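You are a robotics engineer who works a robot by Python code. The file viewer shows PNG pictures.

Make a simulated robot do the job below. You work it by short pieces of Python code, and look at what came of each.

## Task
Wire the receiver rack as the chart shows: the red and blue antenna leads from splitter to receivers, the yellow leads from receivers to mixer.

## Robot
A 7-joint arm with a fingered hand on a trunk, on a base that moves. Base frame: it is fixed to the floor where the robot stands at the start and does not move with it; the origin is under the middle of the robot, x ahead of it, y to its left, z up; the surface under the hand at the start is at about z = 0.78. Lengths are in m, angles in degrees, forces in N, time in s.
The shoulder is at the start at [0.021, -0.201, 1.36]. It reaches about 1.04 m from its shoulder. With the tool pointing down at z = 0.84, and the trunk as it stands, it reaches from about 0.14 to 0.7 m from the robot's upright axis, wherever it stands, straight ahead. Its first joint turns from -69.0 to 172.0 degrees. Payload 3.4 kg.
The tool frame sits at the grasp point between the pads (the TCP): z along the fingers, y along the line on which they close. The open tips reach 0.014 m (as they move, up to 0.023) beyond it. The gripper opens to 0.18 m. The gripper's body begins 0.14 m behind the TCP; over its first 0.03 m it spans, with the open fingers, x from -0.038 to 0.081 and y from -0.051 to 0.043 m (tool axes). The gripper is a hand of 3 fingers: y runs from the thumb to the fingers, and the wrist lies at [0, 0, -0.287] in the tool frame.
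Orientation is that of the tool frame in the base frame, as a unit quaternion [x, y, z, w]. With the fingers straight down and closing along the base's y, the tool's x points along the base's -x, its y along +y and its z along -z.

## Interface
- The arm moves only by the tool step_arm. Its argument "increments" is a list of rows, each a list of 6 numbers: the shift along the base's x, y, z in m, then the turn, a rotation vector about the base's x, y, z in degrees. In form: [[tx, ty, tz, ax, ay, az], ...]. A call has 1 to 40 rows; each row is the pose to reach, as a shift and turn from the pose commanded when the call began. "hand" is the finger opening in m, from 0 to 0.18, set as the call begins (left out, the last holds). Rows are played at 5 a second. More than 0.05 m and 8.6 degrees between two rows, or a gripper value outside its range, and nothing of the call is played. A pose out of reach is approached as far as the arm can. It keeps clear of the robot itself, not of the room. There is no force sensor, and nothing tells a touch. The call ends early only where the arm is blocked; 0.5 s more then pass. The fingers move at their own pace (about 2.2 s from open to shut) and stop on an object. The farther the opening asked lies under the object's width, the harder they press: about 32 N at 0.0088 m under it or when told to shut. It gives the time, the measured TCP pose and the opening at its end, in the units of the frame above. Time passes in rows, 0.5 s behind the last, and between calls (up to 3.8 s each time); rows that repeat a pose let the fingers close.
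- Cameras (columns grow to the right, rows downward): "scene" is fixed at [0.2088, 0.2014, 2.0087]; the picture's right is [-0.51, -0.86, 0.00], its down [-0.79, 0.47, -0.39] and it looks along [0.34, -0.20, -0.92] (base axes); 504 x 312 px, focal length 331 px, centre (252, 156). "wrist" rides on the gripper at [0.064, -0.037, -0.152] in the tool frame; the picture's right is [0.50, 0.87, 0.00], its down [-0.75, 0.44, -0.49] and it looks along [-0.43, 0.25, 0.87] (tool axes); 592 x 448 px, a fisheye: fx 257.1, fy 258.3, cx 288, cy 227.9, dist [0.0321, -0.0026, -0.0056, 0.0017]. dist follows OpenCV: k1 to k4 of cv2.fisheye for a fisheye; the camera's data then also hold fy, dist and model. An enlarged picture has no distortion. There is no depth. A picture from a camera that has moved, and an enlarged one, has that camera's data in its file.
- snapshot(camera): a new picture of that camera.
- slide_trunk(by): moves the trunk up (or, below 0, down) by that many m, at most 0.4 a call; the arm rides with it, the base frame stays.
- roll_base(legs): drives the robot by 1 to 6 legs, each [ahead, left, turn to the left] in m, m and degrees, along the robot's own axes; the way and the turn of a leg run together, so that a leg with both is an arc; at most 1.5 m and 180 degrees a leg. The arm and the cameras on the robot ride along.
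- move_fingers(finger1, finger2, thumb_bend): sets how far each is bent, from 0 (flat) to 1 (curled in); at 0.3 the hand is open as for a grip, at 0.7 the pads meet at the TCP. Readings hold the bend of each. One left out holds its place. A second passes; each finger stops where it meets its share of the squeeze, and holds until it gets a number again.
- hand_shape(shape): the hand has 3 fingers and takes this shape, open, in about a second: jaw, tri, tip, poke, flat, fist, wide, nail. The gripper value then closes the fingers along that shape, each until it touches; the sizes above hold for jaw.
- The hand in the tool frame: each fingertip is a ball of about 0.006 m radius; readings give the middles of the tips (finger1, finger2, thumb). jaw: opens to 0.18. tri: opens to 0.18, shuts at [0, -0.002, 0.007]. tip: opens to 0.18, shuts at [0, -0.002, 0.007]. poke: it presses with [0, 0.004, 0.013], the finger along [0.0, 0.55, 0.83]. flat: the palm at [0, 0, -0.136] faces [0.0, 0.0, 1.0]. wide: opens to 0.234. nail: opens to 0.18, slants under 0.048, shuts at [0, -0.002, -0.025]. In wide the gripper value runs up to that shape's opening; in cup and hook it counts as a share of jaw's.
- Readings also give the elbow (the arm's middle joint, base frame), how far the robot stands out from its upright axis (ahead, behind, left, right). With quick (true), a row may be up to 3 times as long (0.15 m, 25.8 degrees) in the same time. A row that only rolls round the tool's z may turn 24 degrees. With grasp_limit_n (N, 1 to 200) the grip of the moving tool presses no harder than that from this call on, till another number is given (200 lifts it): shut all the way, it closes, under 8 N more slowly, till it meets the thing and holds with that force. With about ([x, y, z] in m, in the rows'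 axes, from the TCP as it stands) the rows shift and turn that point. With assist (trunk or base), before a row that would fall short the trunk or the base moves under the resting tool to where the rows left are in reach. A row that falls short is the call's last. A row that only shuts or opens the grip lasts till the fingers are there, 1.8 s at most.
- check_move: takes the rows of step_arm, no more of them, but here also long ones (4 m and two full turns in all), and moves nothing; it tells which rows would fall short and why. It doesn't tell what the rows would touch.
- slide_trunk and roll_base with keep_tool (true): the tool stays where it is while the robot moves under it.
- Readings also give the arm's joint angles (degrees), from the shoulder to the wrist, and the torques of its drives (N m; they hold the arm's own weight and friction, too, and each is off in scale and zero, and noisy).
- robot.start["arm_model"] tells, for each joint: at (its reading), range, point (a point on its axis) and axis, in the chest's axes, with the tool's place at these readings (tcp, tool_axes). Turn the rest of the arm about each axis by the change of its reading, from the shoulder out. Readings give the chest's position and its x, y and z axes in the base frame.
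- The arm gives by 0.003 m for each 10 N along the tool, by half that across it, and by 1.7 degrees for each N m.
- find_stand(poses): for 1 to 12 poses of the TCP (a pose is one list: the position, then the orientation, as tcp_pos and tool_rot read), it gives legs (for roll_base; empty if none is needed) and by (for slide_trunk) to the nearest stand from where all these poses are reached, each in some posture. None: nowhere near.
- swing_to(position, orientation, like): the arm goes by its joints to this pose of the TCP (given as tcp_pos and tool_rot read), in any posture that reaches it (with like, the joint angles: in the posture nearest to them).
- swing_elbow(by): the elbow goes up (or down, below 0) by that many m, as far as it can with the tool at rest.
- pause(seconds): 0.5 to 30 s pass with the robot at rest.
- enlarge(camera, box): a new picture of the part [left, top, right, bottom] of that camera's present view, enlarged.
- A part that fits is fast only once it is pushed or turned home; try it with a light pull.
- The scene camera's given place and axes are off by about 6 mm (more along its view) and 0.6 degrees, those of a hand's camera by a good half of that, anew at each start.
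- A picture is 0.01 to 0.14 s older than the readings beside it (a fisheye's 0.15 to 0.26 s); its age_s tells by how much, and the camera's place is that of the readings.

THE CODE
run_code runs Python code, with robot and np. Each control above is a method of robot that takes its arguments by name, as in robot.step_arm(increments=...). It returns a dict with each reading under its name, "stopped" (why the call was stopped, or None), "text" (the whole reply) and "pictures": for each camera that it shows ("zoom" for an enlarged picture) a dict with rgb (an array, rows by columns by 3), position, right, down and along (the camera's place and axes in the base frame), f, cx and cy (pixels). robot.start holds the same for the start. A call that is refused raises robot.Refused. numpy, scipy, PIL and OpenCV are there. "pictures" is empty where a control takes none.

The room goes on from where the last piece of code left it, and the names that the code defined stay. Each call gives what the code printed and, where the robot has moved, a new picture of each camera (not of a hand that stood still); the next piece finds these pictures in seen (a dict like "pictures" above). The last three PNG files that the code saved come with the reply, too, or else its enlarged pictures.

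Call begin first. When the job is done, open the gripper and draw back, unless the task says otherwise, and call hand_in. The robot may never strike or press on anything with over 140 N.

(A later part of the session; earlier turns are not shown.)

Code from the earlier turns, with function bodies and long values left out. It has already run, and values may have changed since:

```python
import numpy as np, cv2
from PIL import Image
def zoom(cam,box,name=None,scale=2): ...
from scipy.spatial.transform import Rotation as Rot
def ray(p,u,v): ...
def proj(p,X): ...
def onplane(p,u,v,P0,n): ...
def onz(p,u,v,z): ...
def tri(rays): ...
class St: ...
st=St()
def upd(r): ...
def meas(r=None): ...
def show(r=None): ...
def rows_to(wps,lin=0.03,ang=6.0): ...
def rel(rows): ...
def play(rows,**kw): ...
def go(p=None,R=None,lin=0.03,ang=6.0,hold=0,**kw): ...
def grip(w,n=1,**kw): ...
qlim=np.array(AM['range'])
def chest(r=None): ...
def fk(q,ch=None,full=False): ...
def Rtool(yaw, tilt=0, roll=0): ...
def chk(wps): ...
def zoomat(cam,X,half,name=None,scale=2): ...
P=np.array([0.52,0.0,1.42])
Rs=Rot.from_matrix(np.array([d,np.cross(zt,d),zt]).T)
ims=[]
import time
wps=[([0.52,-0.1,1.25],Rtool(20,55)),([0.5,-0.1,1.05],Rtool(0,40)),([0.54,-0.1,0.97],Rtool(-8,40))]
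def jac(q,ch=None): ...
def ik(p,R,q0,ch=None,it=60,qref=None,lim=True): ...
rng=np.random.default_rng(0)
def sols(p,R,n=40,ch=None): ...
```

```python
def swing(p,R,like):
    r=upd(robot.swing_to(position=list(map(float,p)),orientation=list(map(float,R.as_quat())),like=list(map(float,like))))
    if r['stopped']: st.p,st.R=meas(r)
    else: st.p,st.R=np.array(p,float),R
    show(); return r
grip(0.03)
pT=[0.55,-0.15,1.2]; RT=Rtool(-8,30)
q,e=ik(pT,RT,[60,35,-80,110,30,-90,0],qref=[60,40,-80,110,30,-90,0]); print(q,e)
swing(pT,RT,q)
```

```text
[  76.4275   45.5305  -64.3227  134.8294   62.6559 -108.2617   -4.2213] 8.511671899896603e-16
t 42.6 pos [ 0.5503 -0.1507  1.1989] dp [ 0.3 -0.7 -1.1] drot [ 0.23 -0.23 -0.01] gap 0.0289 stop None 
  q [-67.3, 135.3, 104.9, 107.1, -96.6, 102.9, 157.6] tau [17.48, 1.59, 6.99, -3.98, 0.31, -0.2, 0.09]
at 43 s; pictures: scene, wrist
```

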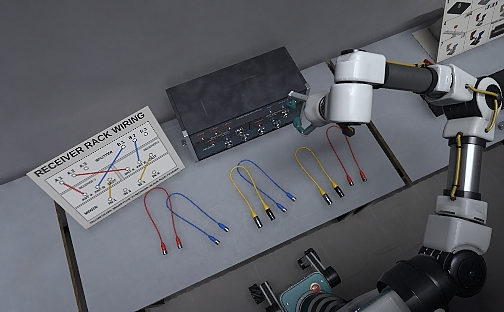

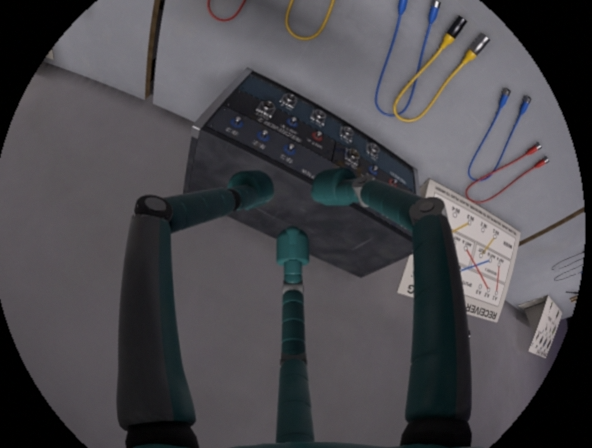

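```python
def jpath(q0,q1,n=10):
    P=np.array([fk(np.array(q0)+(np.array(q1)-np.array(q0))*t)[0] for t in np.linspace(0,1,n+1)])
    d=P[-1]-P[0]; s=np.clip((P-P[0])@d/(d@d),0,1)
    dev=np.linalg.norm(P-P[0]-np.outer(s,d),axis=1).max()
    return dev,P[:,2].min()-min(P[0,2],P[-1,2]),P.min(0),P.max(0)
qn=np.array(st.r['joint angles'])
qA=np.array([-20,105,30,120,-60,30,90.]); qB=np.array([25,65,-45,125,-10,-40,20.])
qC,e=ik([0.55,-0.15,1.1],Rtool(-8,30),[60,35,-80,110,30,-90,0],qref=[60,40,-80,110,30,-90,0]); print(qC,e)
for a,b in [(qn,qA),(qA,qB),(qB,qC)]:
    print(jpath(a,b),fk(b)[0],fk(b)[1][:,2],fk(b,None,True)[2][3])
```

```text
[  81.8484   44.9839  -60.586   135.9991   68.2169 -111.992    -3.0037] 3.487680247615329e-16
(np.float64(0.032618777927063955), np.float64(-0.030025616567844526), array([ 0.5346, -0.1512,  1.1631]), array([ 0.5477, -0.1419,  1.2024])) [ 0.5469 -0.1512  1.1931] [ 0.6098  0.6103 -0.5056] [ 0.1056 -0.565   1.3221]
(np.float64(0.10979245245952929), np.float64(0.0), array([ 0.5469, -0.2765,  1.0214]), array([ 0.6663, -0.1512,  1.2242])) [ 0.6663 -0.242   1.0214] [ 0.947   0.1906 -0.2585] [ 0.1256 -0.5371  1.0655]
(np.float64(0.04318474438774599), np.float64(0.0), array([ 0.55  , -0.2442,  1.0214]), array([ 0.6864, -0.1488,  1.1   ])) [ 0.55 -0.15  1.1 ] [ 0.4951 -0.0696 -0.866 ] [ 0.325  -0.4499  1.1864]
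at 43 s; pictures: none, as the robot has not moved
```

```python
qB=np.array([40,60,-50,135,0,-45,20.])
qC,e=ik([0.55,-0.15,1.08],Rtool(-8,40),[60,35,-80,110,30,-90,0],qref=[55,40,-80,120,20,-90,0]); print(qC,e)
for a,b in [(qn,qA),(qA,qB),(qB,qC)]:
    print(jpath(a,b),fk(b)[0],fk(b)[1][:,2],fk(b,None,True)[2][3])
```

```text
[  73.3609   45.5074  -62.7791  143.2349   49.5985 -112.2392   -2.596 ] 3.5455661337277357e-16
(np.float64(0.032618777927063955), np.float64(-0.030025616567844526), array([ 0.5346, -0.1512,  1.1631]), array([ 0.5477, -0.1419,  1.2024])) [ 0.5469 -0.1512  1.1931] [ 0.6098  0.6103 -0.5056] [ 0.1056 -0.565   1.3221]
(np.float64(0.11775045490592977), np.float64(0.0), array([ 0.5469, -0.2214,  1.1406]), array([ 0.6444, -0.1273,  1.2723])) [ 0.6424 -0.1273  1.1406] [ 0.913   0.3829 -0.1407] [ 0.181  -0.5188  1.0688]
(np.float64(0.026740612360338624), np.float64(-0.0008632104980750288), array([ 0.55  , -0.15  ,  1.0791]), array([ 0.6481, -0.1273,  1.1406])) [ 0.55 -0.15  1.08] [ 0.6365 -0.0895 -0.766 ] [ 0.3138 -0.4522  1.1437]
at 43 s; pictures: none, as the robot has not moved
```

```python
def swingq(q):
    p,R=fk(q); return swing(p,Rot.from_matrix(R),q)
swingq(qA); 
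if not st.r['stopped'] and abs(st.r['joint angles'][0]-qA[0])<40:
    swingq(qB)
```

```text
t 45.6 pos [ 0.5452 -0.1495  1.1935] dp [-1.6511  1.6977  0.4202] drot [ 0.08 -0.03  0.16] gap 0.0289 stop None 
  q [-17.9, 107.9, 27.4, 120.8, -59.1, 27.7, 91.0] tau [10.95, 9.49, 7.09, -3.03, 0.71, -0.58, 0.11]
t 49.5 pos [ 0.6397 -0.127   1.1404] dp [-1.0138  1.3114 -0.362 ] drot [-0.02 -0.01 -0.03] gap 0.0289 stop None 
  q [67.6, 67.6, -81.4, 134.0, -9.7, -43.5, 40.7] tau [12.96, 2.97, 6.64, 3.45, -0.68, -0.04, -0.01]
at 50 s; pictures: scene, wrist
```

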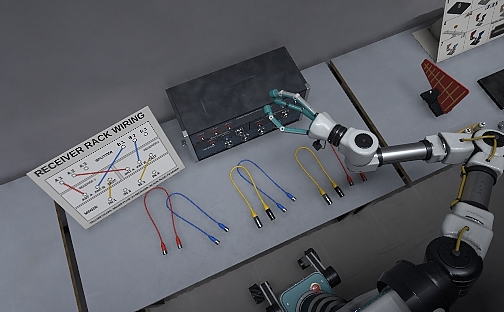

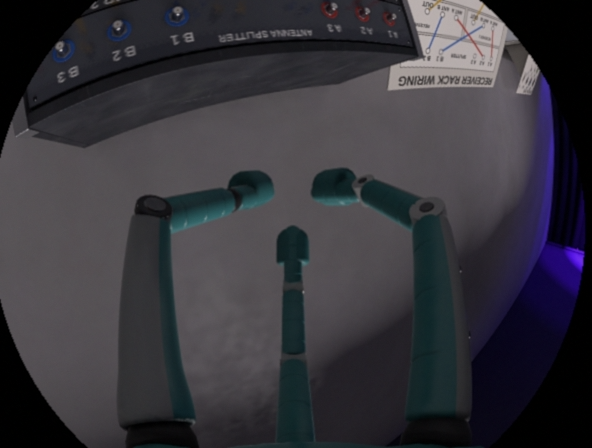

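```python
wps=[([0.58,-0.12,1.1],Rtool(5,55)),([0.58,-0.1,0.98],Rtool(-8,35))]
c=chk(wps)
if 'every row' in c['text']:
    play(rows_to(wps,0.03,6)); show()
```

```text
every row is in reach
fingertips at the last pose, as now bent (base frame): [[0.571, -0.089, 0.964], [0.6, -0.092, 0.985], [0.581, -0.121, 0.974]]
t 54.7 pos [ 0.5791 -0.0998  0.982 ] dp [-0.9  0.2  2. ] drot [-0.09  0.13 -0.08] gap 0.0289 stop None 
  q [54.7, 29.7, -58.5, 131.5, 30.7, -115.8, -12.7] tau [16.45, 0.41, 5.97, 4.4, -1.03, 0.03, 0.03]
at 55 s; pictures: scene, wrist
```

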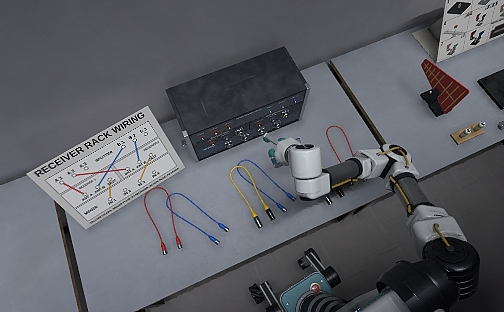

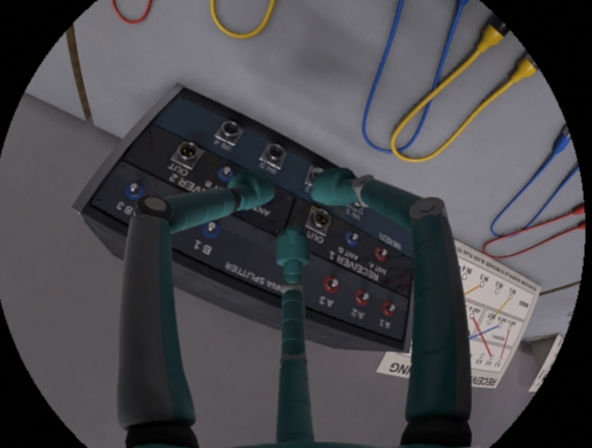

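```python
go([0.58,-0.1,0.93],Rtool(-8,40),hand=0.12,hold=5); show()
def warp(p,Rv,f,W,H,cx=None,cy=None):
    # virtual pinhole camera at same position; Rv columns: right, down, along
    cx=W/2 if cx is None else cx; cy=H/2 if cy is None else cy
    uu,vv=np.meshgrid(np.arange(W),np.arange(H))
    D=np.stack([(uu-cx)/f,(vv-cy)/f,np.ones_like(uu,float)],-1)@Rv.T
    m=projv(p,D+p['position'])
    im=cv2.remap(p['rgb'],m[...,0].astype(np.float32),m[...,1].astype(np.float32),cv2.INTER_CUBIC)
    return dict(rgb=im,position=p['position'],right=Rv[:,0],down=Rv[:,1],along=Rv[:,2],f=f,cx=cx,cy=cy)
def projv(p,X):
    d=X-p['position']; x,y,z=d@p['right'],d@p['down'],d@p['along']
    if p.get('model')=='fisheye':
        r=np.maximum(np.hypot(x,y),1e-9); t=np.arctan2(r,z); k=p['dist']; td=t*(1+k[0]*t**2+k[1]*t**4+k[2]*t**6+k[3]*t**8)
        return np.stack([p['cx']+p['f']*td*x/r,p['cy']+p['fy']*td*y/r],-1)
    z=np.maximum(z,1e-6)
    return np.stack([p['cx']+p['f']*x/z,p['cy']+p.get('fy',p['f'])*y/z],-1)
w=robot.snapshot(camera='wrist')['pictures']['wrist']
z=zoom('wrist',[150,100,430,312],'a.png'); print({a:b for a,b in z.items() if a!='rgb'},z['rgb'].shape)
print({a:b for a,b in w.items() if a!='rgb'})
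```

```text
t 56.7 pos [ 0.5783 -0.0993  0.9296] dp [-1.7  0.7 -0.4] drot [ 0.13  0.25 -0.02] gap 0.121 stop None 
  q [51.8, 34.4, -68.2, 131.7, 20.2, -106.5, -8.9] tau [15.28, 1.31, 5.94, 5.15, -1.13, 0.16, 0.02]
{'position': array([ 0.4301, -0.1175,  1.0061]), 'right': array([-0.2616,  0.9119, -0.3162]), 'down': array([0.3235, 0.3916, 0.8614]), 'along': array([ 0.9093,  0.123 , -0.3974]), 'f': 451.6, 'cx': 290.6, 'cy': 346.6, 'age_s': 0.16} (592, 592, 3)
{'position': array([ 0.4301, -0.1175,  1.0061]), 'right': array([-0.2616,  0.9119, -0.3162]), 'down': array([0.3235, 0.3916, 0.8614]), 'along': array([ 0.9093,  0.123 , -0.3974]), 'f': 257.1, 'cx': 288.0, 'cy': 227.9, 'fy': 258.3, 'dist': array([ 0.0321, -0.0026, -0.0056,  0.0017]), 'model': 'fisheye', 'age_s': 0.16}
at 57 s; pictures: scene, wrist, a.png
```

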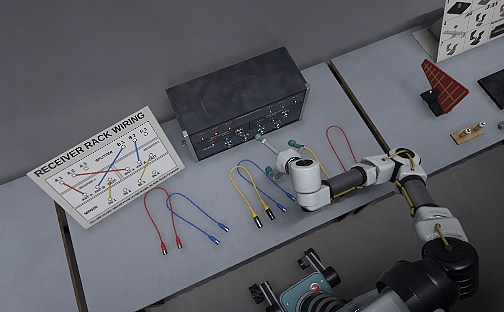

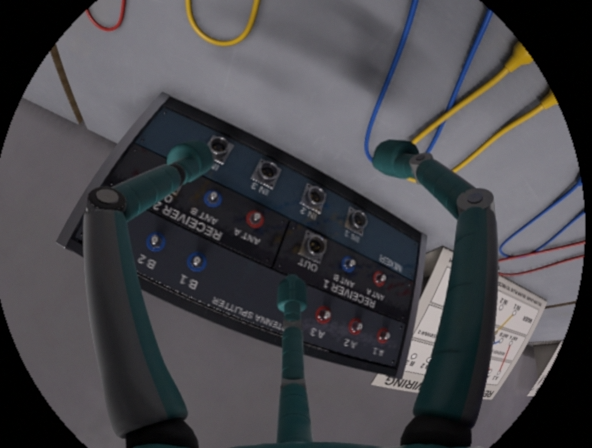

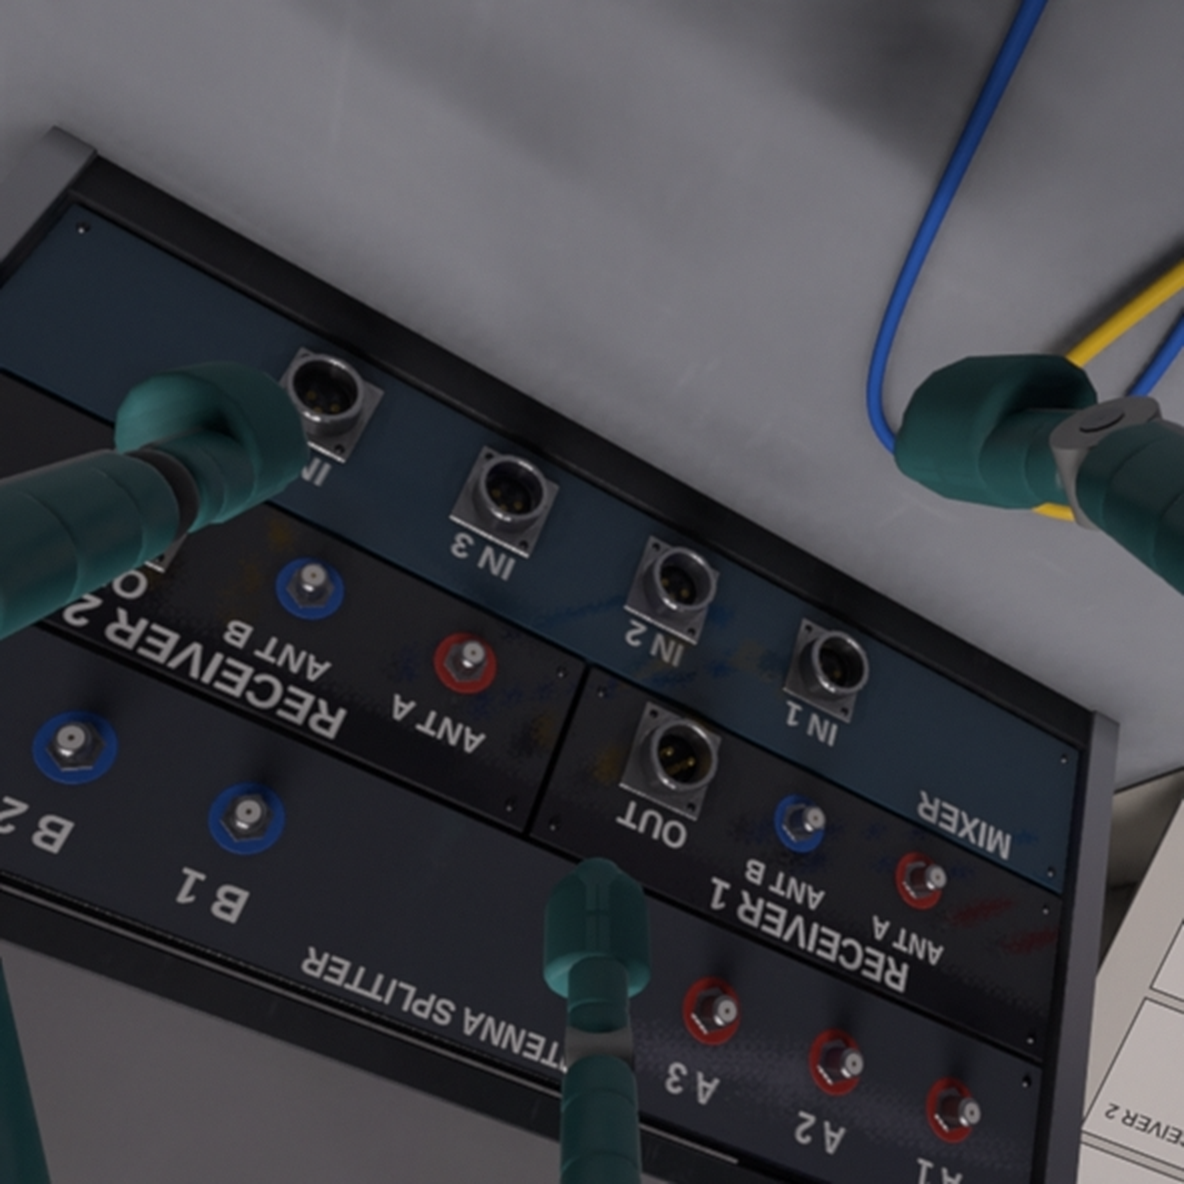

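```python
zs=zoom('scene',[190,95,310,165])
sc=dict(A1=(163,586),A2=(330,517),A3=(497,450),B1=(1014,246),B2=(1171,183),R1A=(294,655),R1B=(467,585),R2A=(882,419),R2B=(1046,352),R1O=(641,521),IN1=(499,670),IN2=(706,587),IN3=(909,504),IN4=(1108,422))
wr=dict(A1=(969,1111),A2=(851,1062),A3=(724,1010),B1=(249,810),B2=(71,737),R1A=(934,877),R1B=(813,819),R2A=(472,652),R2B=(313,576),R1O=(685,757),IN1=(839,662),IN2=(684,577),IN3=(511,486),IN4=(323,387))
F={}
for k in sc:
    X,e=tri([ray(zs,(sc[k][0]+.5)/3-.5,(sc[k][1]+.5)/3-.5),ray(z,(wr[k][0]+.5)/2-.5,(wr[k][1]+.5)/2-.5)]); F[k]=X; print(k,X,e*1000)
def zoomw(X,half,name=None,scale=2,p=None):
    p=p or robot.snapshot(camera='wrist')['pictures']['wrist']
    u,v=proj(p,X); H,W=p['rgb'].shape[:2]
    u=min(max(u,half),W-half); v=min(max(v,half),H-half)
    return zoom('wrist',[round(u-half),round(v-half),round(u+half),round(v+half)],name,scale)
z1=zoomw((F['R1O']+F['IN2'])/2,45,'a.png'); z2=zoomw((F['R2A']+F['IN3'])/2,45,'b.png'); print(z1['f'])
```

```text
A1 [0.727  0.0934 0.9666] [6.1616 6.1616]
A2 [0.7224 0.044  0.9663] [6.4017 6.4017]
A3 [ 0.7175 -0.0059  0.9663] [6.564 6.564]
B1 [ 0.7035 -0.1662  0.9635] [6.5024 6.5024]
B2 [ 0.6995 -0.2176  0.9628] [6.0234 6.0234]
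R1A [0.7233 0.063  0.8938] [6.4218 6.4218]
R1B [0.7175 0.0088 0.8937] [6.7364 6.7364]
R2A [ 0.7059 -0.1257  0.8901] [6.9356 6.9356]
R2B [ 0.7023 -0.1814  0.8882] [6.7484 6.7484]
R1O [ 0.7098 -0.0453  0.8941] [7.078 7.078]
IN1 [0.7149 0.0034 0.832 ] [6.8011 6.8011]
IN2 [ 0.7082 -0.0657  0.8299] [7.1388 7.1388]
IN3 [ 0.7033 -0.1361  0.8271] [6.91 6.91]
IN4 [ 0.6994 -0.2076  0.8231] [6.6917 6.6917]
1639.7
at 57 s; pictures: a.png, b.png
```

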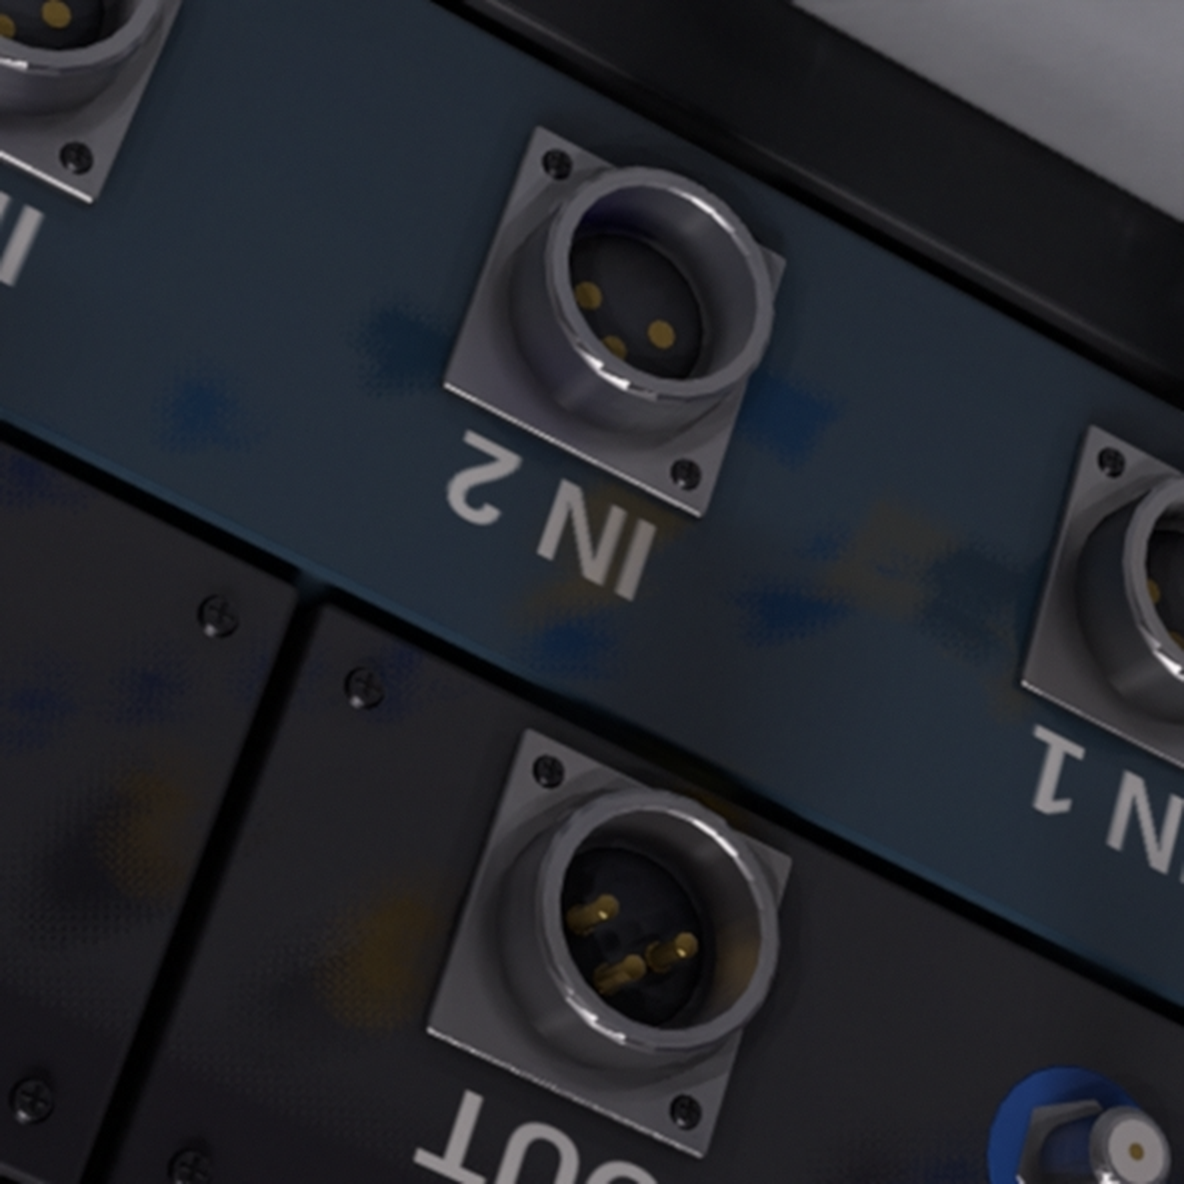

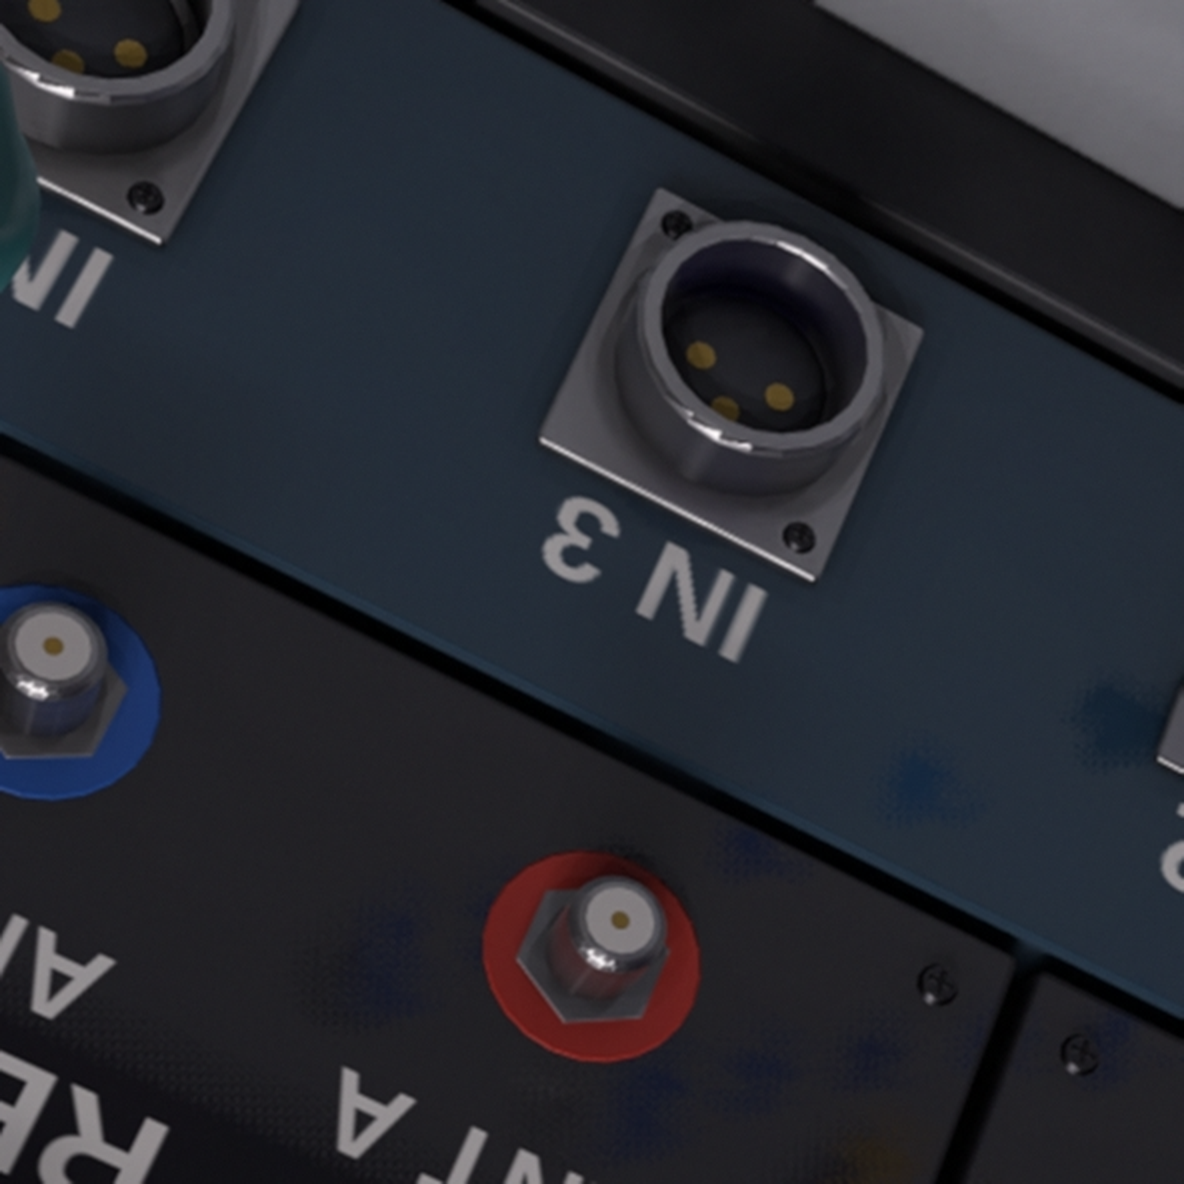

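```python
from scipy import ndimage as ndi
F['B3']=F['B2']+(F['B2']-F['B1'])
POSTS=['A1','A2','A3','B1','B2','B3','R1A','R1B','R2A','R2B']
def find_dot(z,X,rad=0.014):
    im=cv2.GaussianBlur(z['rgb'].astype(np.float32),(0,0),1.0)
    u,v=proj(z,X); dist=(X-z['position'])@z['along']; s=z['f']/dist
    wh=im.min(2); gold=(im[...,0]+im[...,1])/2-im[...,2]
    gold=np.minimum(gold,2*(im[...,1]-im[...,2]))
    r0=0.0008*s; 
    k=int(0.003*s)+2; yy,xx=np.mgrid[-k:k+1,-k:k+1]; rr=np.hypot(xx,yy)
    ring=((rr>0.0013*s)&(rr<0.0022*s)).astype(np.float32); ring/=ring.sum()
    core=(rr<max(r0,1.2)).astype(np.float32); core/=core.sum()
    sco=np.clip(cv2.filter2D(gold,-1,core)-cv2.filter2D(gold,-1,ring),0,None)*np.clip(cv2.filter2D(wh,-1,ring)-cv2.filter2D(wh,-1,core),0,None)
    Y,Xx=np.mgrid[:im.shape[0],:im.shape[1]]
    sco[np.hypot(Xx-u,Y-v)>rad*s]=0
    j,i=np.unravel_index(sco.argmax(),sco.shape)
    if sco[j,i]<400: return None,sco[j,i]
    m=np.hypot(Xx-i,Y-j)<0.0016*s
    b=im[...,2]; wgt=np.clip(np.percentile(b[m],70)-b-10,0,None)*m
    return np.array([(wgt*Xx).sum(),(wgt*Y).sum()])/wgt.sum(),sco[j,i]
def campose(z): return np.array(z['position']),np.array([z['right'],z['down'],z['along']]).T
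views=[]
def survey(keys=POSTS,rad=0.014,tiles=None):
    w=robot.snapshot(camera='wrist')['pictures']['wrist']; obs={}
    for k in keys:
        u,v=proj(w,F[k])
        if np.hypot(u-288,v-228)>215 or v<30 or v>420: continue
        z=zoomw(F[k],40,p=w); d,s=find_dot(z,F[k],rad)
        if d is not None:
            obs[k]=np.array([(d[0]-z['cx'])/z['f'],(d[1]-z['cy'])/z['f'],1.0])
            if tiles is not None:
                t=cv2.getRectSubPix(z['rgb'],(100,100),(float(d[0]),float(d[1]))).copy(); cv2.drawMarker(t,(50,50),(0,255,0),0,6); cv2.putText(t,f'{k} {s:.0f}',(2,12),0,0.4,(255,255,0)); tiles.append(t)
    views.append(dict(cam=campose(w),tcp=meas(),cmd=(st.p.copy(),st.R),obs=obs,w=w,q=st.r['joint angles'])); return obs
def sheet(tiles,name,n=10):
    while len(tiles)%n: tiles.append(np.zeros_like(tiles[0]))
    Image.fromarray(np.vstack([np.hstack(tiles[i:i+n]) for i in range(0,len(tiles),n)])).save(name)
tiles=[]; t0=time.time(); survey(tiles=tiles); sheet(tiles,'a.png'); print(time.time()-t0)
```

```text
19.108440399169922
at 57 s; pictures: a.png
```

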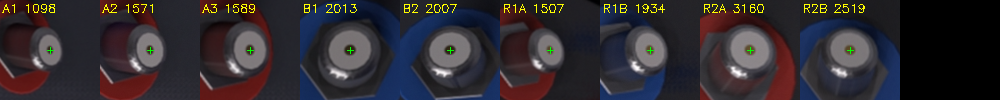

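```python
def gochk(p,R,**kw):
    rows=rows_to([(np.array(p,float),R)],0.1,20)
    c=robot.check_move(increments=rel(rows))
    if 'every row' not in c['text']:
        print('NOT OK',c['text']); return None
    return go(p,R,**kw)
tiles=[]
grip(0.08)
for p,R in [([0.58,-0.22,0.90],Rtool(-8,30)),([0.61,0.03,0.90],Rtool(-8,30)),([0.6,-0.02,0.90],Rtool(-15,35,-70)),([0.6,-0.08,0.92],Rtool(-8,45,-135))]:
    r=gochk(p,R,hold=2)
    if r is None or r['stopped']: break
    show(); print(list(survey(tiles=tiles).keys()))
sheet(tiles,'a.png')
```

```text
t 59.5 pos [ 0.5799 -0.2198  0.8997] dp [-0.1  0.2 -0.3] drot [0.   0.14 0.04] gap 0.08 stop None 
  q [47.5, 50.8, -57.1, 131.0, 36.9, -95.5, -18.0] tau [15.09, 4.03, 6.92, 4.25, -1.04, 0.0, 0.0]
['A3', 'B2', 'B3', 'R1B', 'R2A']
t 61.7 pos [0.6103 0.0304 0.9002] dp [0.3 0.4 0.2] drot [-0.11  0.15  0.01] gap 0.08 stop None 
  q [58.3, 14.7, -70.8, 110.6, 28.9, -107.9, -7.0] tau [18.75, -2.04, 6.42, 5.87, -1.24, 0.17, 0.1]
['A2', 'A3', 'R1B', 'R2B']
t 64.4 pos [ 0.6008 -0.02    0.8992] dp [ 0.8  0.  -0.8] drot [ 0.19 -0.08  0.02] gap 0.08 stop None 
  q [71.4, 24.8, -88.6, 118.7, 35.4, -102.3, -56.4] tau [18.89, -0.65, 7.22, 3.76, -1.27, -0.01, 0.03]
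['R1A', 'R1B', 'R2A']
t 67.3 pos [ 0.6012 -0.0799  0.921 ] dp [1.2 0.1 1. ] drot [ 0.1  -0.21  0.03] gap 0.08 stop None 
  q [87.0, 36.8, -110.3, 129.9, 27.1, -89.5, -114.4] tau [18.02, -0.04, 6.85, 2.92, -1.29, -0.12, 0.05]
['A3', 'B1', 'R1A', 'R1B', 'R2A', 'R2B']
at 67 s; pictures: scene, wrist, a.png
```

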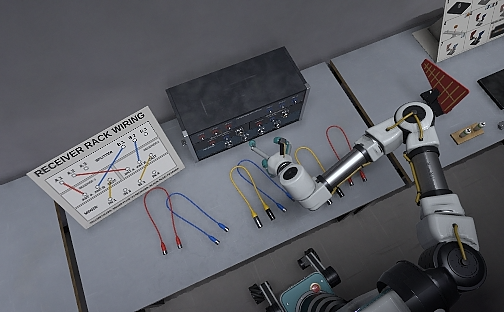

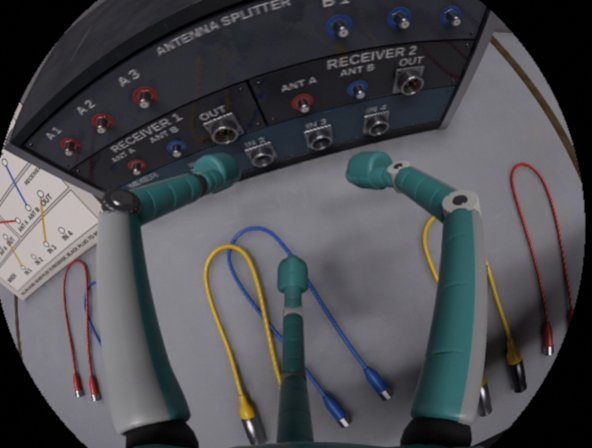

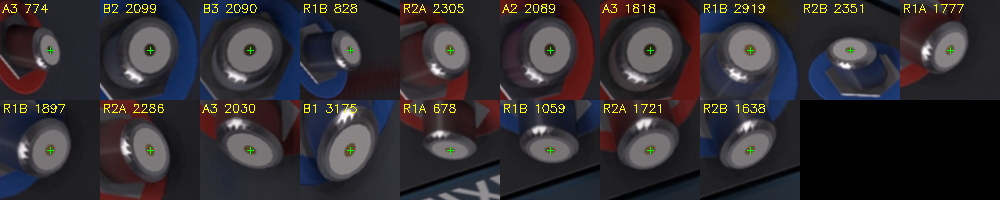

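```python
tiles=[]
for p,R in [([0.58,-0.1,0.92],Rtool(-8,40,0)),([0.59,-0.12,0.92],Rtool(10,40,60)),([0.59,-0.14,0.92],Rtool(-8,45,130)),([0.6,0.0,0.94],Rtool(15,55,100))]:
    r=gochk(p,R,hold=2)
    if r is None or r['stopped']: break
    show(); print(list(survey(tiles=tiles).keys()))
sheet(tiles,'a.png')
```

```text
t 72.9 pos [ 0.5797 -0.1006  0.9191] dp [-0.3 -0.6 -0.9] drot [0.07 0.04 0.1 ] gap 0.08 stop None 
  q [55.0, 36.6, -73.4, 131.4, 21.1, -103.5, -5.0] tau [15.94, 1.15, 6.25, 4.69, -1.11, 0.09, 0.1]
['A1', 'A2', 'A3', 'B1', 'B2', 'R1A', 'R1B', 'R2A', 'R2B']
t 74.9 pos [ 0.5904 -0.1212  0.9193] dp [ 0.4 -1.2 -0.7] drot [-0.01  0.22 -0.18] gap 0.08 stop None 
  q [39.6, 40.4, -52.9, 133.1, 23.6, -91.6, 25.7] tau [13.61, 2.74, 5.96, 5.9, -1.18, 0.2, 0.11]
['A1', 'A3', 'B2', 'B3', 'R1A', 'R1B', 'R2A', 'R2B']
t 78.5 pos [ 0.5909 -0.14    0.9215] dp [0.9 0.  1.5] drot [ 0.08  0.01 -0.  ] gap 0.08 stop None 
  q [23.8, 17.4, -39.1, 128.8, -6.8, -103.5, 86.5] tau [12.23, -0.18, 3.26, 7.47, -1.0, 0.35, 0.12]
['B2', 'B3', 'R2A']
t 80.8 pos [ 0.5999 -0.0026  0.9404] dp [-0.1 -2.6  0.4] drot [ 0.04 -0.02 -0.32] gap 0.08 stop None 
  q [32.7, 24.6, -57.6, 128.5, -2.2, -85.0, 61.1] tau [13.97, -0.16, 4.08, 7.91, -0.99, 0.46, 0.03]
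['A1', 'A3', 'B1', 'B2', 'B3', 'R1A', 'R1B', 'R2A', 'R2B']
at 81 s; pictures: scene, wrist, a.png
```

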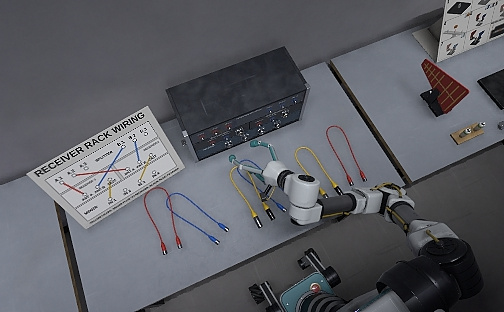

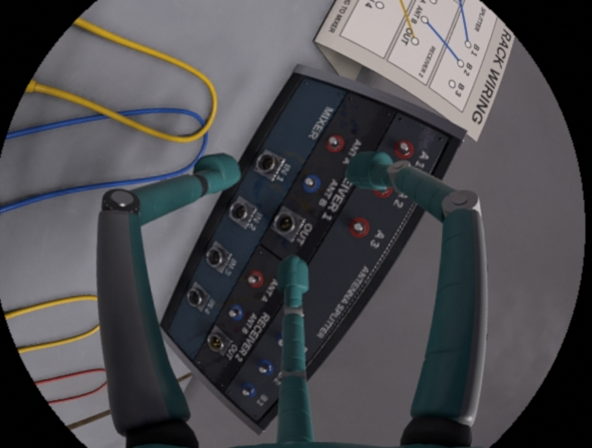

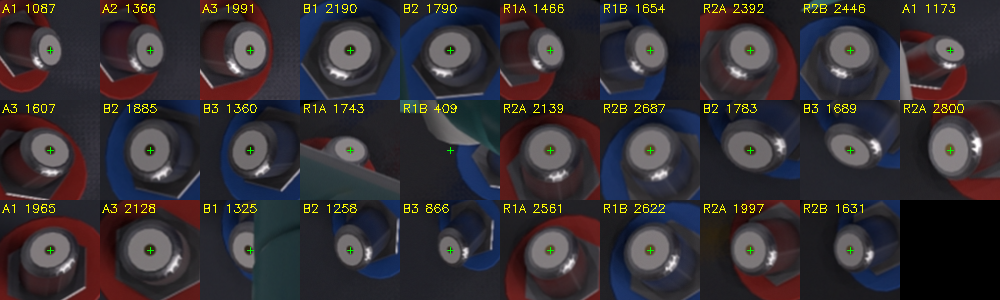

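```python
from scipy.optimize import least_squares
views[6]['obs'].pop('R1B',None); views[6]['obs'].pop('R1A',None); views[8]['obs'].pop('B1',None)
for v in views:
    p,R=v['tcp']; cp,cR=v['cam']; print(R.inv().apply(cp-p), np.degrees(Rot.from_matrix(R.as_matrix().T@cR).as_rotvec()))
def bundle(sp=0.0005,sr=0.1,verbose=True):
    keys=POSTS; n=len(views)
    def unpack(x): return x[:3],Rot.from_rotvec(x[3:6]).as_matrix(),x[6:6+3*len(keys)].reshape(-1,3),x[6+3*len(keys):].reshape(-1,6)
    def res(x,raw=False):
        dt,dR,P,N=unpack(x); out=[]
        for v,nn in zip(views,N):
            cp,cR=v['cam']; tp=v['tcp'][0]; Rn=Rot.from_rotvec(nn[3:]).as_matrix()
            c=tp+nn[:3]+Rn@(cp+cR@dt-tp); Rc=Rn@cR@dR
            for k,o in v['obs'].items():
                d=Rc.T@(P[keys.index(k)]-c); o=o/np.linalg.norm(o)
                out.append((d/np.linalg.norm(d)-o)/0.0005)
        if raw: return np.array(out)
        return np.r_[np.concatenate(out),(N[:,:3]/sp).ravel(),(N[:,3:]/np.radians(sr)).ravel(),dt/0.004,x[3:6]/np.radians(0.5)]
    x0=np.r_[np.zeros(6),np.array([F[k] for k in keys]).ravel(),np.zeros(6*n)]
    s=least_squares(res,x0,x_scale=0.001,loss='soft_l1',f_scale=2)
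    dt,dR,P,N=unpack(s.x); cov=np.linalg.inv(s.jac.T@s.jac)
    if verbose:
        print('dt',dt*1000,'dR',np.degrees(s.x[3:6]),'sd',np.sqrt(np.diag(cov))[:9]*1000); print('rms',np.sqrt((res(s.x,True)**2).sum(1).mean())*0.5,'mrad')
        for k,p in zip(keys,P): print(k,p)
        print(np.c_[N[:,:3]*1000,np.degrees(N[:,3:])].round(2))
    return dt,dR,dict(zip(keys,P))
DT,DR,PP=bundle()
```

```text
[ 0.062  -0.0386 -0.1511] [-26.7863 -15.2879  58.6563]
[ 0.0634 -0.0374 -0.1503] [-26.9204 -15.4218  58.6147]
[ 0.0646 -0.0383 -0.1519] [-26.6329 -15.5395  58.5402]
[ 0.0659 -0.0379 -0.1524] [-26.8524 -15.3465  58.5987]
[ 0.0656 -0.0353 -0.1521] [-26.7537 -15.3919  58.6101]
[ 0.0629 -0.0386 -0.1518] [-26.6316 -15.4779  58.6815]
[ 0.0626 -0.0363 -0.1536] [-26.6892 -15.3418  58.6206]
[ 0.0637 -0.0371 -0.1521] [-26.6703 -15.4367  58.7037]
[ 0.0637 -0.0372 -0.1523] [-26.657  -15.2636  58.5941]
dt [-3.064  -0.1215  0.8476] dR [ 0.0024 -0.2758 -0.0206] sd [0.459  0.8763 1.5828 1.6732 1.745  2.6393 1.7405 0.8193 1.3451]
rms 0.2668073146284001 mrad
A1 [0.7292 0.0981 0.9638]
A2 [0.7231 0.0475 0.9639]
A3 [ 0.7176 -0.0027  0.9639]
B1 [ 0.7006 -0.1634  0.9638]
B2 [ 0.694  -0.2135  0.9639]
B3 [ 0.688  -0.2635  0.964 ]
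R1A [0.725  0.0674 0.8893]
R1B [0.7192 0.0123 0.8892]
R2A [ 0.7044 -0.1232  0.8892]
R2B [ 0.6985 -0.1784  0.8892]
[[-1.1  -0.46 -0.14 -0.12  0.03  0.05]
 [-0.32 -0.46  1.26 -0.14 -0.05  0.08]
 [ 0.3  -0.62 -0.58 -0.03  0.04  0.05]
 [-0.03  0.65 -0.15  0.37 -0.01 -0.12]
 [ 0.46  0.61  0.2   0.29 -0.05 -0.19]
 [-0.27  1.27  0.11 -0.02  0.05  0.11]
 [-0.04  0.86 -0.58 -0.64  0.04  0.83]
 [ 0.53 -0.55 -0.01  0.02 -0.   -0.01]
 [ 0.2  -0.9   0.21  0.48 -0.08 -0.22]]
at 81 s; pictures: none, as the robot has not moved
```

```python
F.update(PP)
upd(robot.pause(seconds=1.0)); show()
survey(rad=0.008)
print(views[-1]['cam'][0]-views[-2]['cam'][0], np.degrees(Rot.from_matrix(views[-1]['cam'][1]@views[-2]['cam'][1].T).as_rotvec()))
for k in views[-2]['obs']:
    if k in views[-1]['obs']: print(k,(views[-1]['obs'][k]-views[-2]['obs'][k])*1000)
views[-1]['obs'].pop('B1',None)
for i in range(3):
    r=upd(robot.pause(seconds=0.5)); w=robot.snapshot(camera='wrist'); print(r['tcp_pos'],r['tool_rot'],w['pictures']['wrist']['position'],w['pictures']['wrist']['along'],w['pictures']['wrist']['right'],w.get('tcp_pos'))
```

```text
t 81.8 pos [ 0.5999 -0.0024  0.9405] dp [-0.1 -2.4  0.5] drot [ 0.26 -0.02 -0.03] gap 0.08 stop None 
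  q [32.7, 24.6, -57.5, 128.6, -2.1, -84.8, 61.1] tau [13.09, 0.01, 4.4, 7.39, -1.05, 0.43, 0.05]
[ 0.0005 -0.0013  0.0001] [ 0.1493  0.1099 -0.0217]
A1 [-8.9159 12.7704  0.    ]
A3 [-8.2746  8.7421  0.    ]
B2 [-13.026   8.553   0.   ]
B3 [-14.9426   9.6545   0.    ]
R1A [-5.9113  9.6553  0.    ]
R1B [-6.3509  7.8671  0.    ]
R2A [-9.5923  5.9902  0.    ]
R2B [-11.1453   6.5646   0.    ]
[0.5999, -0.0024, 0.9405] [0.6, 0.653, 0.39, 0.247] [0.448  0.0276 1.0069] [ 0.9005 -0.2386 -0.3634] [0.4345 0.4653 0.7711] None
[0.5999, -0.0023, 0.9405] [0.6, 0.653, 0.391, 0.247] [0.448  0.0276 1.0069] [ 0.9005 -0.2386 -0.3633] [0.4345 0.4652 0.7712] None
[0.5999, -0.0023, 0.9405] [0.6, 0.653, 0.391, 0.247] [0.448  0.0276 1.0069] [ 0.9006 -0.2385 -0.3633] [0.4344 0.4652 0.7712] None
at 83 s; pictures: scene, wrist, 186_zoom.png, 187_zoom.png, 188_zoom.png
```

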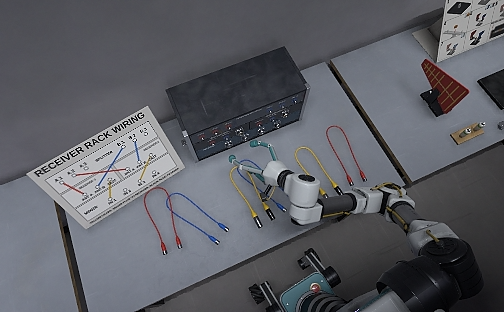

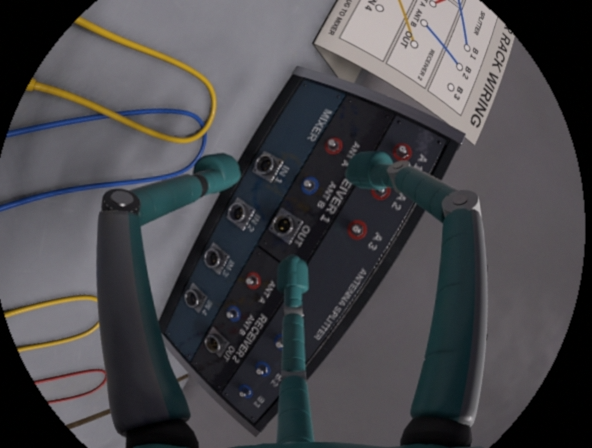

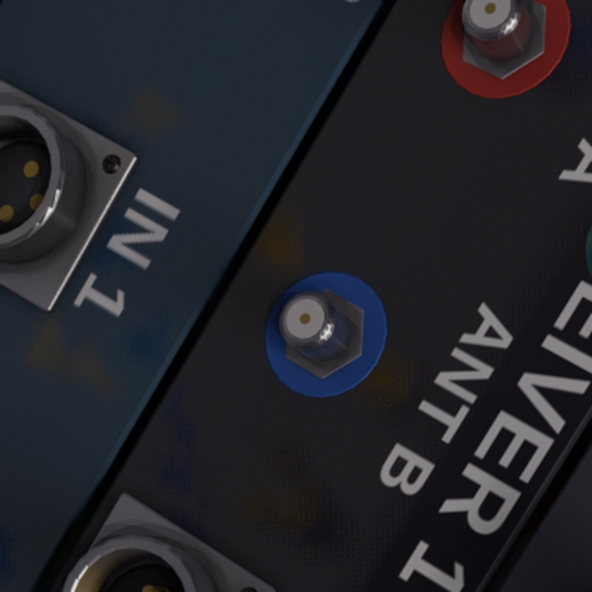

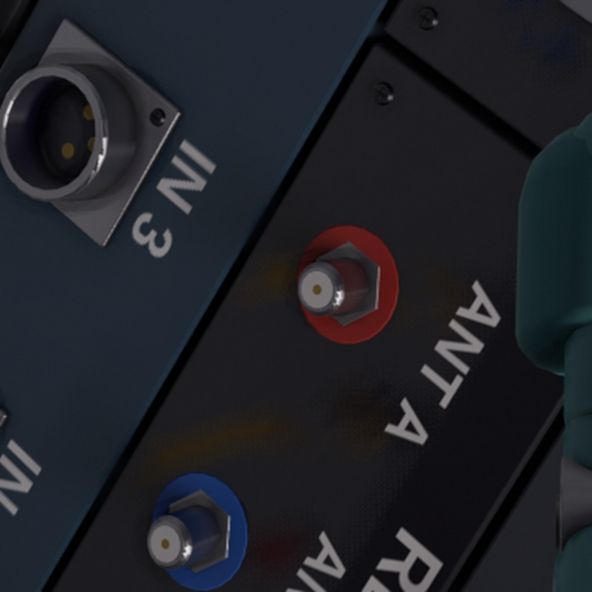

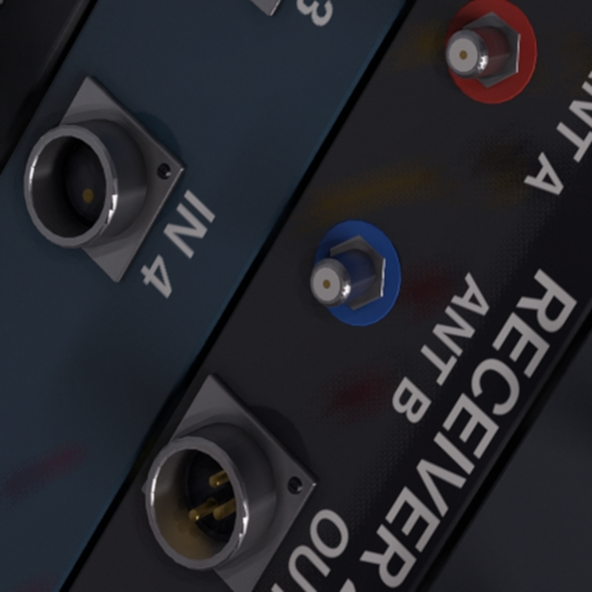

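```python
old_views=views[:-1]; views=views[-1:]
def settle(s=1.0): return upd(robot.pause(seconds=s))
tiles=[]
grip(0.1)
for p,R in [([0.59,-0.14,0.92],Rtool(-8,55,130)),([0.59,-0.16,0.92],Rtool(10,45,60)),([0.58,-0.2,0.90],Rtool(-8,40,0)),([0.6,-0.09,0.91],Rtool(-8,40,0)),([0.61,0.03,0.90],Rtool(-8,38)),([0.6,0.0,0.90],Rtool(-25,45,-70)),([0.6,-0.08,0.92],Rtool(-8,55,-135)),([0.58,-0.06,0.88],Rtool(-8,35,-20))]:
    r=gochk(p,R)
    if r is None or r['stopped']: break
    settle(1.5); show(); print(list(survey(tiles=tiles,rad=0.007).keys()))
sheet(tiles,'a.png')
```

```text
t 87.8 pos [ 0.5903 -0.1392  0.9201] dp [0.3 0.8 0.1] drot [ 0.03  0.25 -0.03] gap 0.0995 stop None 
  q [17.8, 20.4, -42.7, 129.3, -18.2, -92.2, 90.0] tau [10.89, 0.72, 3.15, 8.04, -1.02, 0.38, 0.02]
['B2', 'B3', 'R2A', 'R2B']
t 92.5 pos [ 0.5923 -0.1603  0.92  ] dp [ 2.3 -0.3  0. ] drot [ 0.16 -0.04  0.09] gap 0.0995 stop None 
  q [36.3, 50.5, -53.8, 135.5, 20.0, -80.0, 28.2] tau [12.68, 4.17, 5.78, 5.65, -1.16, 0.27, 0.11]
['B1', 'B2', 'B3', 'R1A', 'R2A', 'R2B']
t 96.3 pos [ 0.5807 -0.2004  0.8995] dp [ 0.7 -0.4 -0.5] drot [ 0.09  0.15 -0.27] gap 0.0995 stop None 
  q [48.8, 52.2, -68.6, 134.2, 21.4, -91.1, -9.5] tau [13.56, 3.63, 6.05, 5.4, -1.26, 0.07, 0.0]
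['A2', 'A3', 'B1', 'B2', 'B3', 'R1A', 'R1B', 'R2A', 'R2B']
t 99.2 pos [ 0.601  -0.0916  0.9108] dp [ 1.  -1.6  0.8] drot [ 0.09  0.15 -0.27] gap 0.0995 stop None 
  q [55.0, 34.3, -73.0, 126.8, 20.4, -101.6, -6.4] tau [16.5, 0.76, 6.46, 5.34, -1.12, 0.04, 0.11]
['A1', 'A2', 'A3', 'B1', 'R1A', 'R1B', 'R2A', 'R2B']
t 102.1 pos [0.6104 0.0279 0.8995] dp [ 0.4 -2.1 -0.5] drot [ 0.29 -0.05  0.1 ] gap 0.0995 stop None 
  q [58.4, 16.9, -77.2, 114.2, 20.6, -105.6, -2.8] tau [18.07, -2.05, 6.49, 5.33, -1.1, -0.01, 0.1]
['A2', 'A3', 'R1A', 'R1B', 'R2B']
t 106.2 pos [ 0.6013 -0.0008  0.8993] dp [ 1.3 -0.8 -0.7] drot [ 0.09 -0.08 -0.15] gap 0.0995 stop None 
  q [72.6, 16.1, -95.9, 113.5, 28.5, -111.5, -42.9] tau [18.82, -1.09, 7.17, 3.47, -1.2, -0.22, 0.1]
['A1', 'A2', 'A3', 'R1A', 'R1B', 'R2A', 'R2B']
t 110.9 pos [ 0.6013 -0.0801  0.9208] dp [ 1.3 -0.1  0.8] drot [0.09 0.07 0.03] gap 0.0998 stop None 
  q [94.5, 32.5, -126.2, 130.9, 16.6, -90.7, -100.9] tau [17.72, -0.64, 6.2, 2.64, -1.12, -0.37, 0.04]
['A2', 'A3', 'B1', 'R2A', 'R2B']
t 116.9 pos [ 0.581  -0.0608  0.8801] dp [ 1.  -0.8  0.1] drot [-0.11 -0.06 -0.11] gap 0.0998 stop None 
  q [65.3, 33.5, -86.5, 125.9, 29.3, -98.4, -15.0] tau [16.84, 0.22, 6.89, 4.39, -1.23, -0.05, 0.07]
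['A2', 'A3', 'R1B', 'R2A', 'R2B']
at 117 s; pictures: scene, wrist, a.png
```

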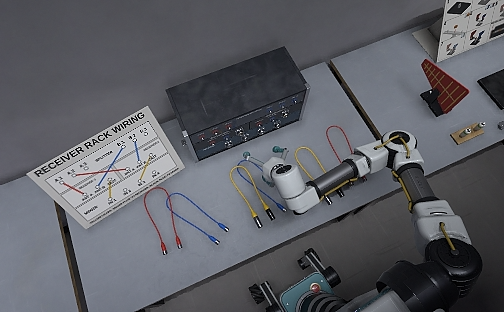

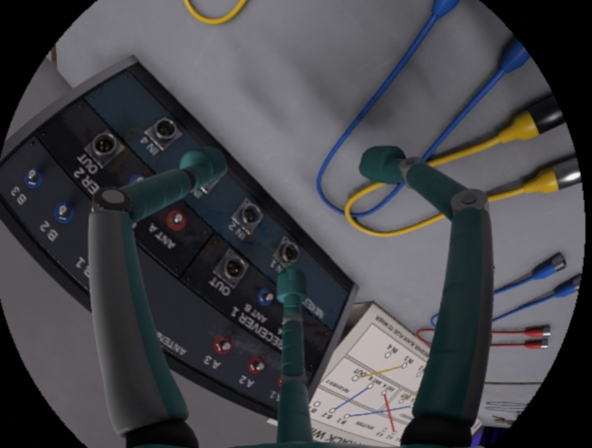

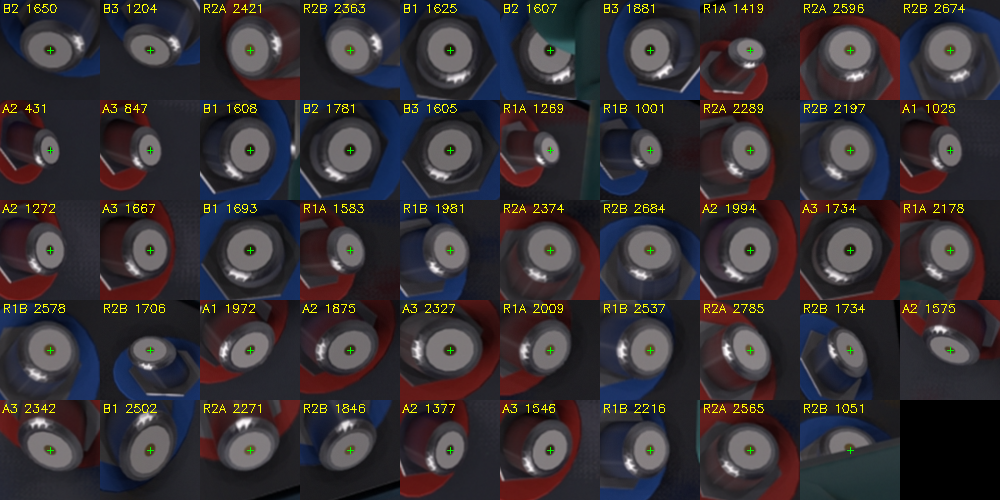

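```python
views[2]['obs'].pop('B2',None); views[8]['obs'].pop('R2B',None)
DT,DR,PP=bundle(0.0007,0.1)
for v in views:
    p,R=v['tcp']; cp,cR=v['cam']; print((R.inv().apply(cp-p)*1000).round(1), np.degrees(Rot.from_matrix(R.as_matrix().T@cR).as_rotvec()).round(2),'cam-cmd',((cp-v['cmd'][0]-v['cmd'][1].apply([0.064,-0.037,-0.152]))*1000).round(1),'tcp-cmd',((p-v['cmd'][0])*1000).round(1))
```

```text
dt [-2.6657 -0.6921  5.0745] dR [ 0.2286 -0.3047  0.0271] sd [0.5489 0.9753 2.3172 1.3138 1.8401 3.0217 2.2449 0.8846 1.7596]
rms 0.12329954869584689 mrad
A1 [0.7302 0.0958 0.9616]
A2 [0.7244 0.046  0.9616]
A3 [ 0.7188 -0.0037  0.9616]
B1 [ 0.7006 -0.1627  0.9617]
B2 [ 0.6948 -0.2124  0.9616]
B3 [ 0.6892 -0.2622  0.9616]
R1A [0.7267 0.066  0.8876]
R1B [0.7205 0.0112 0.8876]
R2A [ 0.705  -0.1229  0.8876]
R2B [ 0.6989 -0.1776  0.8876]
[[ 0.19  0.93  0.89  0.02 -0.02  0.1 ]
 [-0.25  0.24 -0.17  0.03 -0.01 -0.01]
 [ 0.24 -0.8  -0.14 -0.04  0.01 -0.01]
 [-0.19  0.32  0.33 -0.01 -0.    0.03]
 [-0.42  0.39  0.78  0.02 -0.01  0.  ]
 [ 0.53 -0.31 -0.2  -0.03  0.01  0.  ]
 [ 0.69 -0.37 -0.77 -0.01  0.01 -0.01]
 [ 0.22  0.28 -1.05  0.07  0.04 -0.03]
 [-1.24 -0.69  0.27 -0.02 -0.04 -0.01]]
[  63.1  -36.9 -151.8] [-26.73 -15.6   58.67] cam-cmd [ 0.3 -3.5  0.5] tcp-cmd [-0.1 -2.4  0.5]
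[  62.2  -36.3 -152.4] [-26.72 -15.36  58.52] cam-cmd [-0.2 -0.9  0.3] tcp-cmd [0.3 0.8 0.1]
[  64.8  -37.4 -153.7] [-26.71 -15.4   58.72] cam-cmd [ 0.5 -0.5  0.6] tcp-cmd [ 2.3 -0.3  0. ]
[  64.2  -37.4 -152. ] [-26.79 -15.52  58.65] cam-cmd [ 0.7 -0.2 -0.3] tcp-cmd [ 0.7 -0.4 -0.5]
[  63.9  -38.2 -151.2] [-26.78 -15.52  58.6 ] cam-cmd [ 1.6 -2.3  0.6] tcp-cmd [ 1.  -1.6  0.8]
[  64.5  -36.6 -154.6] [-26.63 -15.53  58.61] cam-cmd [-1.5 -2.1  1. ] tcp-cmd [ 0.4 -2.1 -0.5]
[  64.5  -38.2 -154.2] [-26.73 -15.36  58.48] cam-cmd [-0.1 -1.1  1.3] tcp-cmd [ 1.3 -0.8 -0.7]
[  65.6  -36.2 -153.3] [-26.69 -15.46  58.68] cam-cmd [ 0.5 -2.   2.1] tcp-cmd [ 1.3 -0.1  0.8]
[  63.   -36.7 -151.5] [-26.72 -15.51  58.53] cam-cmd [1.8 0.2 0.1] tcp-cmd [ 1.  -0.8  0.1]
at 117 s; pictures: none, as the robot has not moved
```

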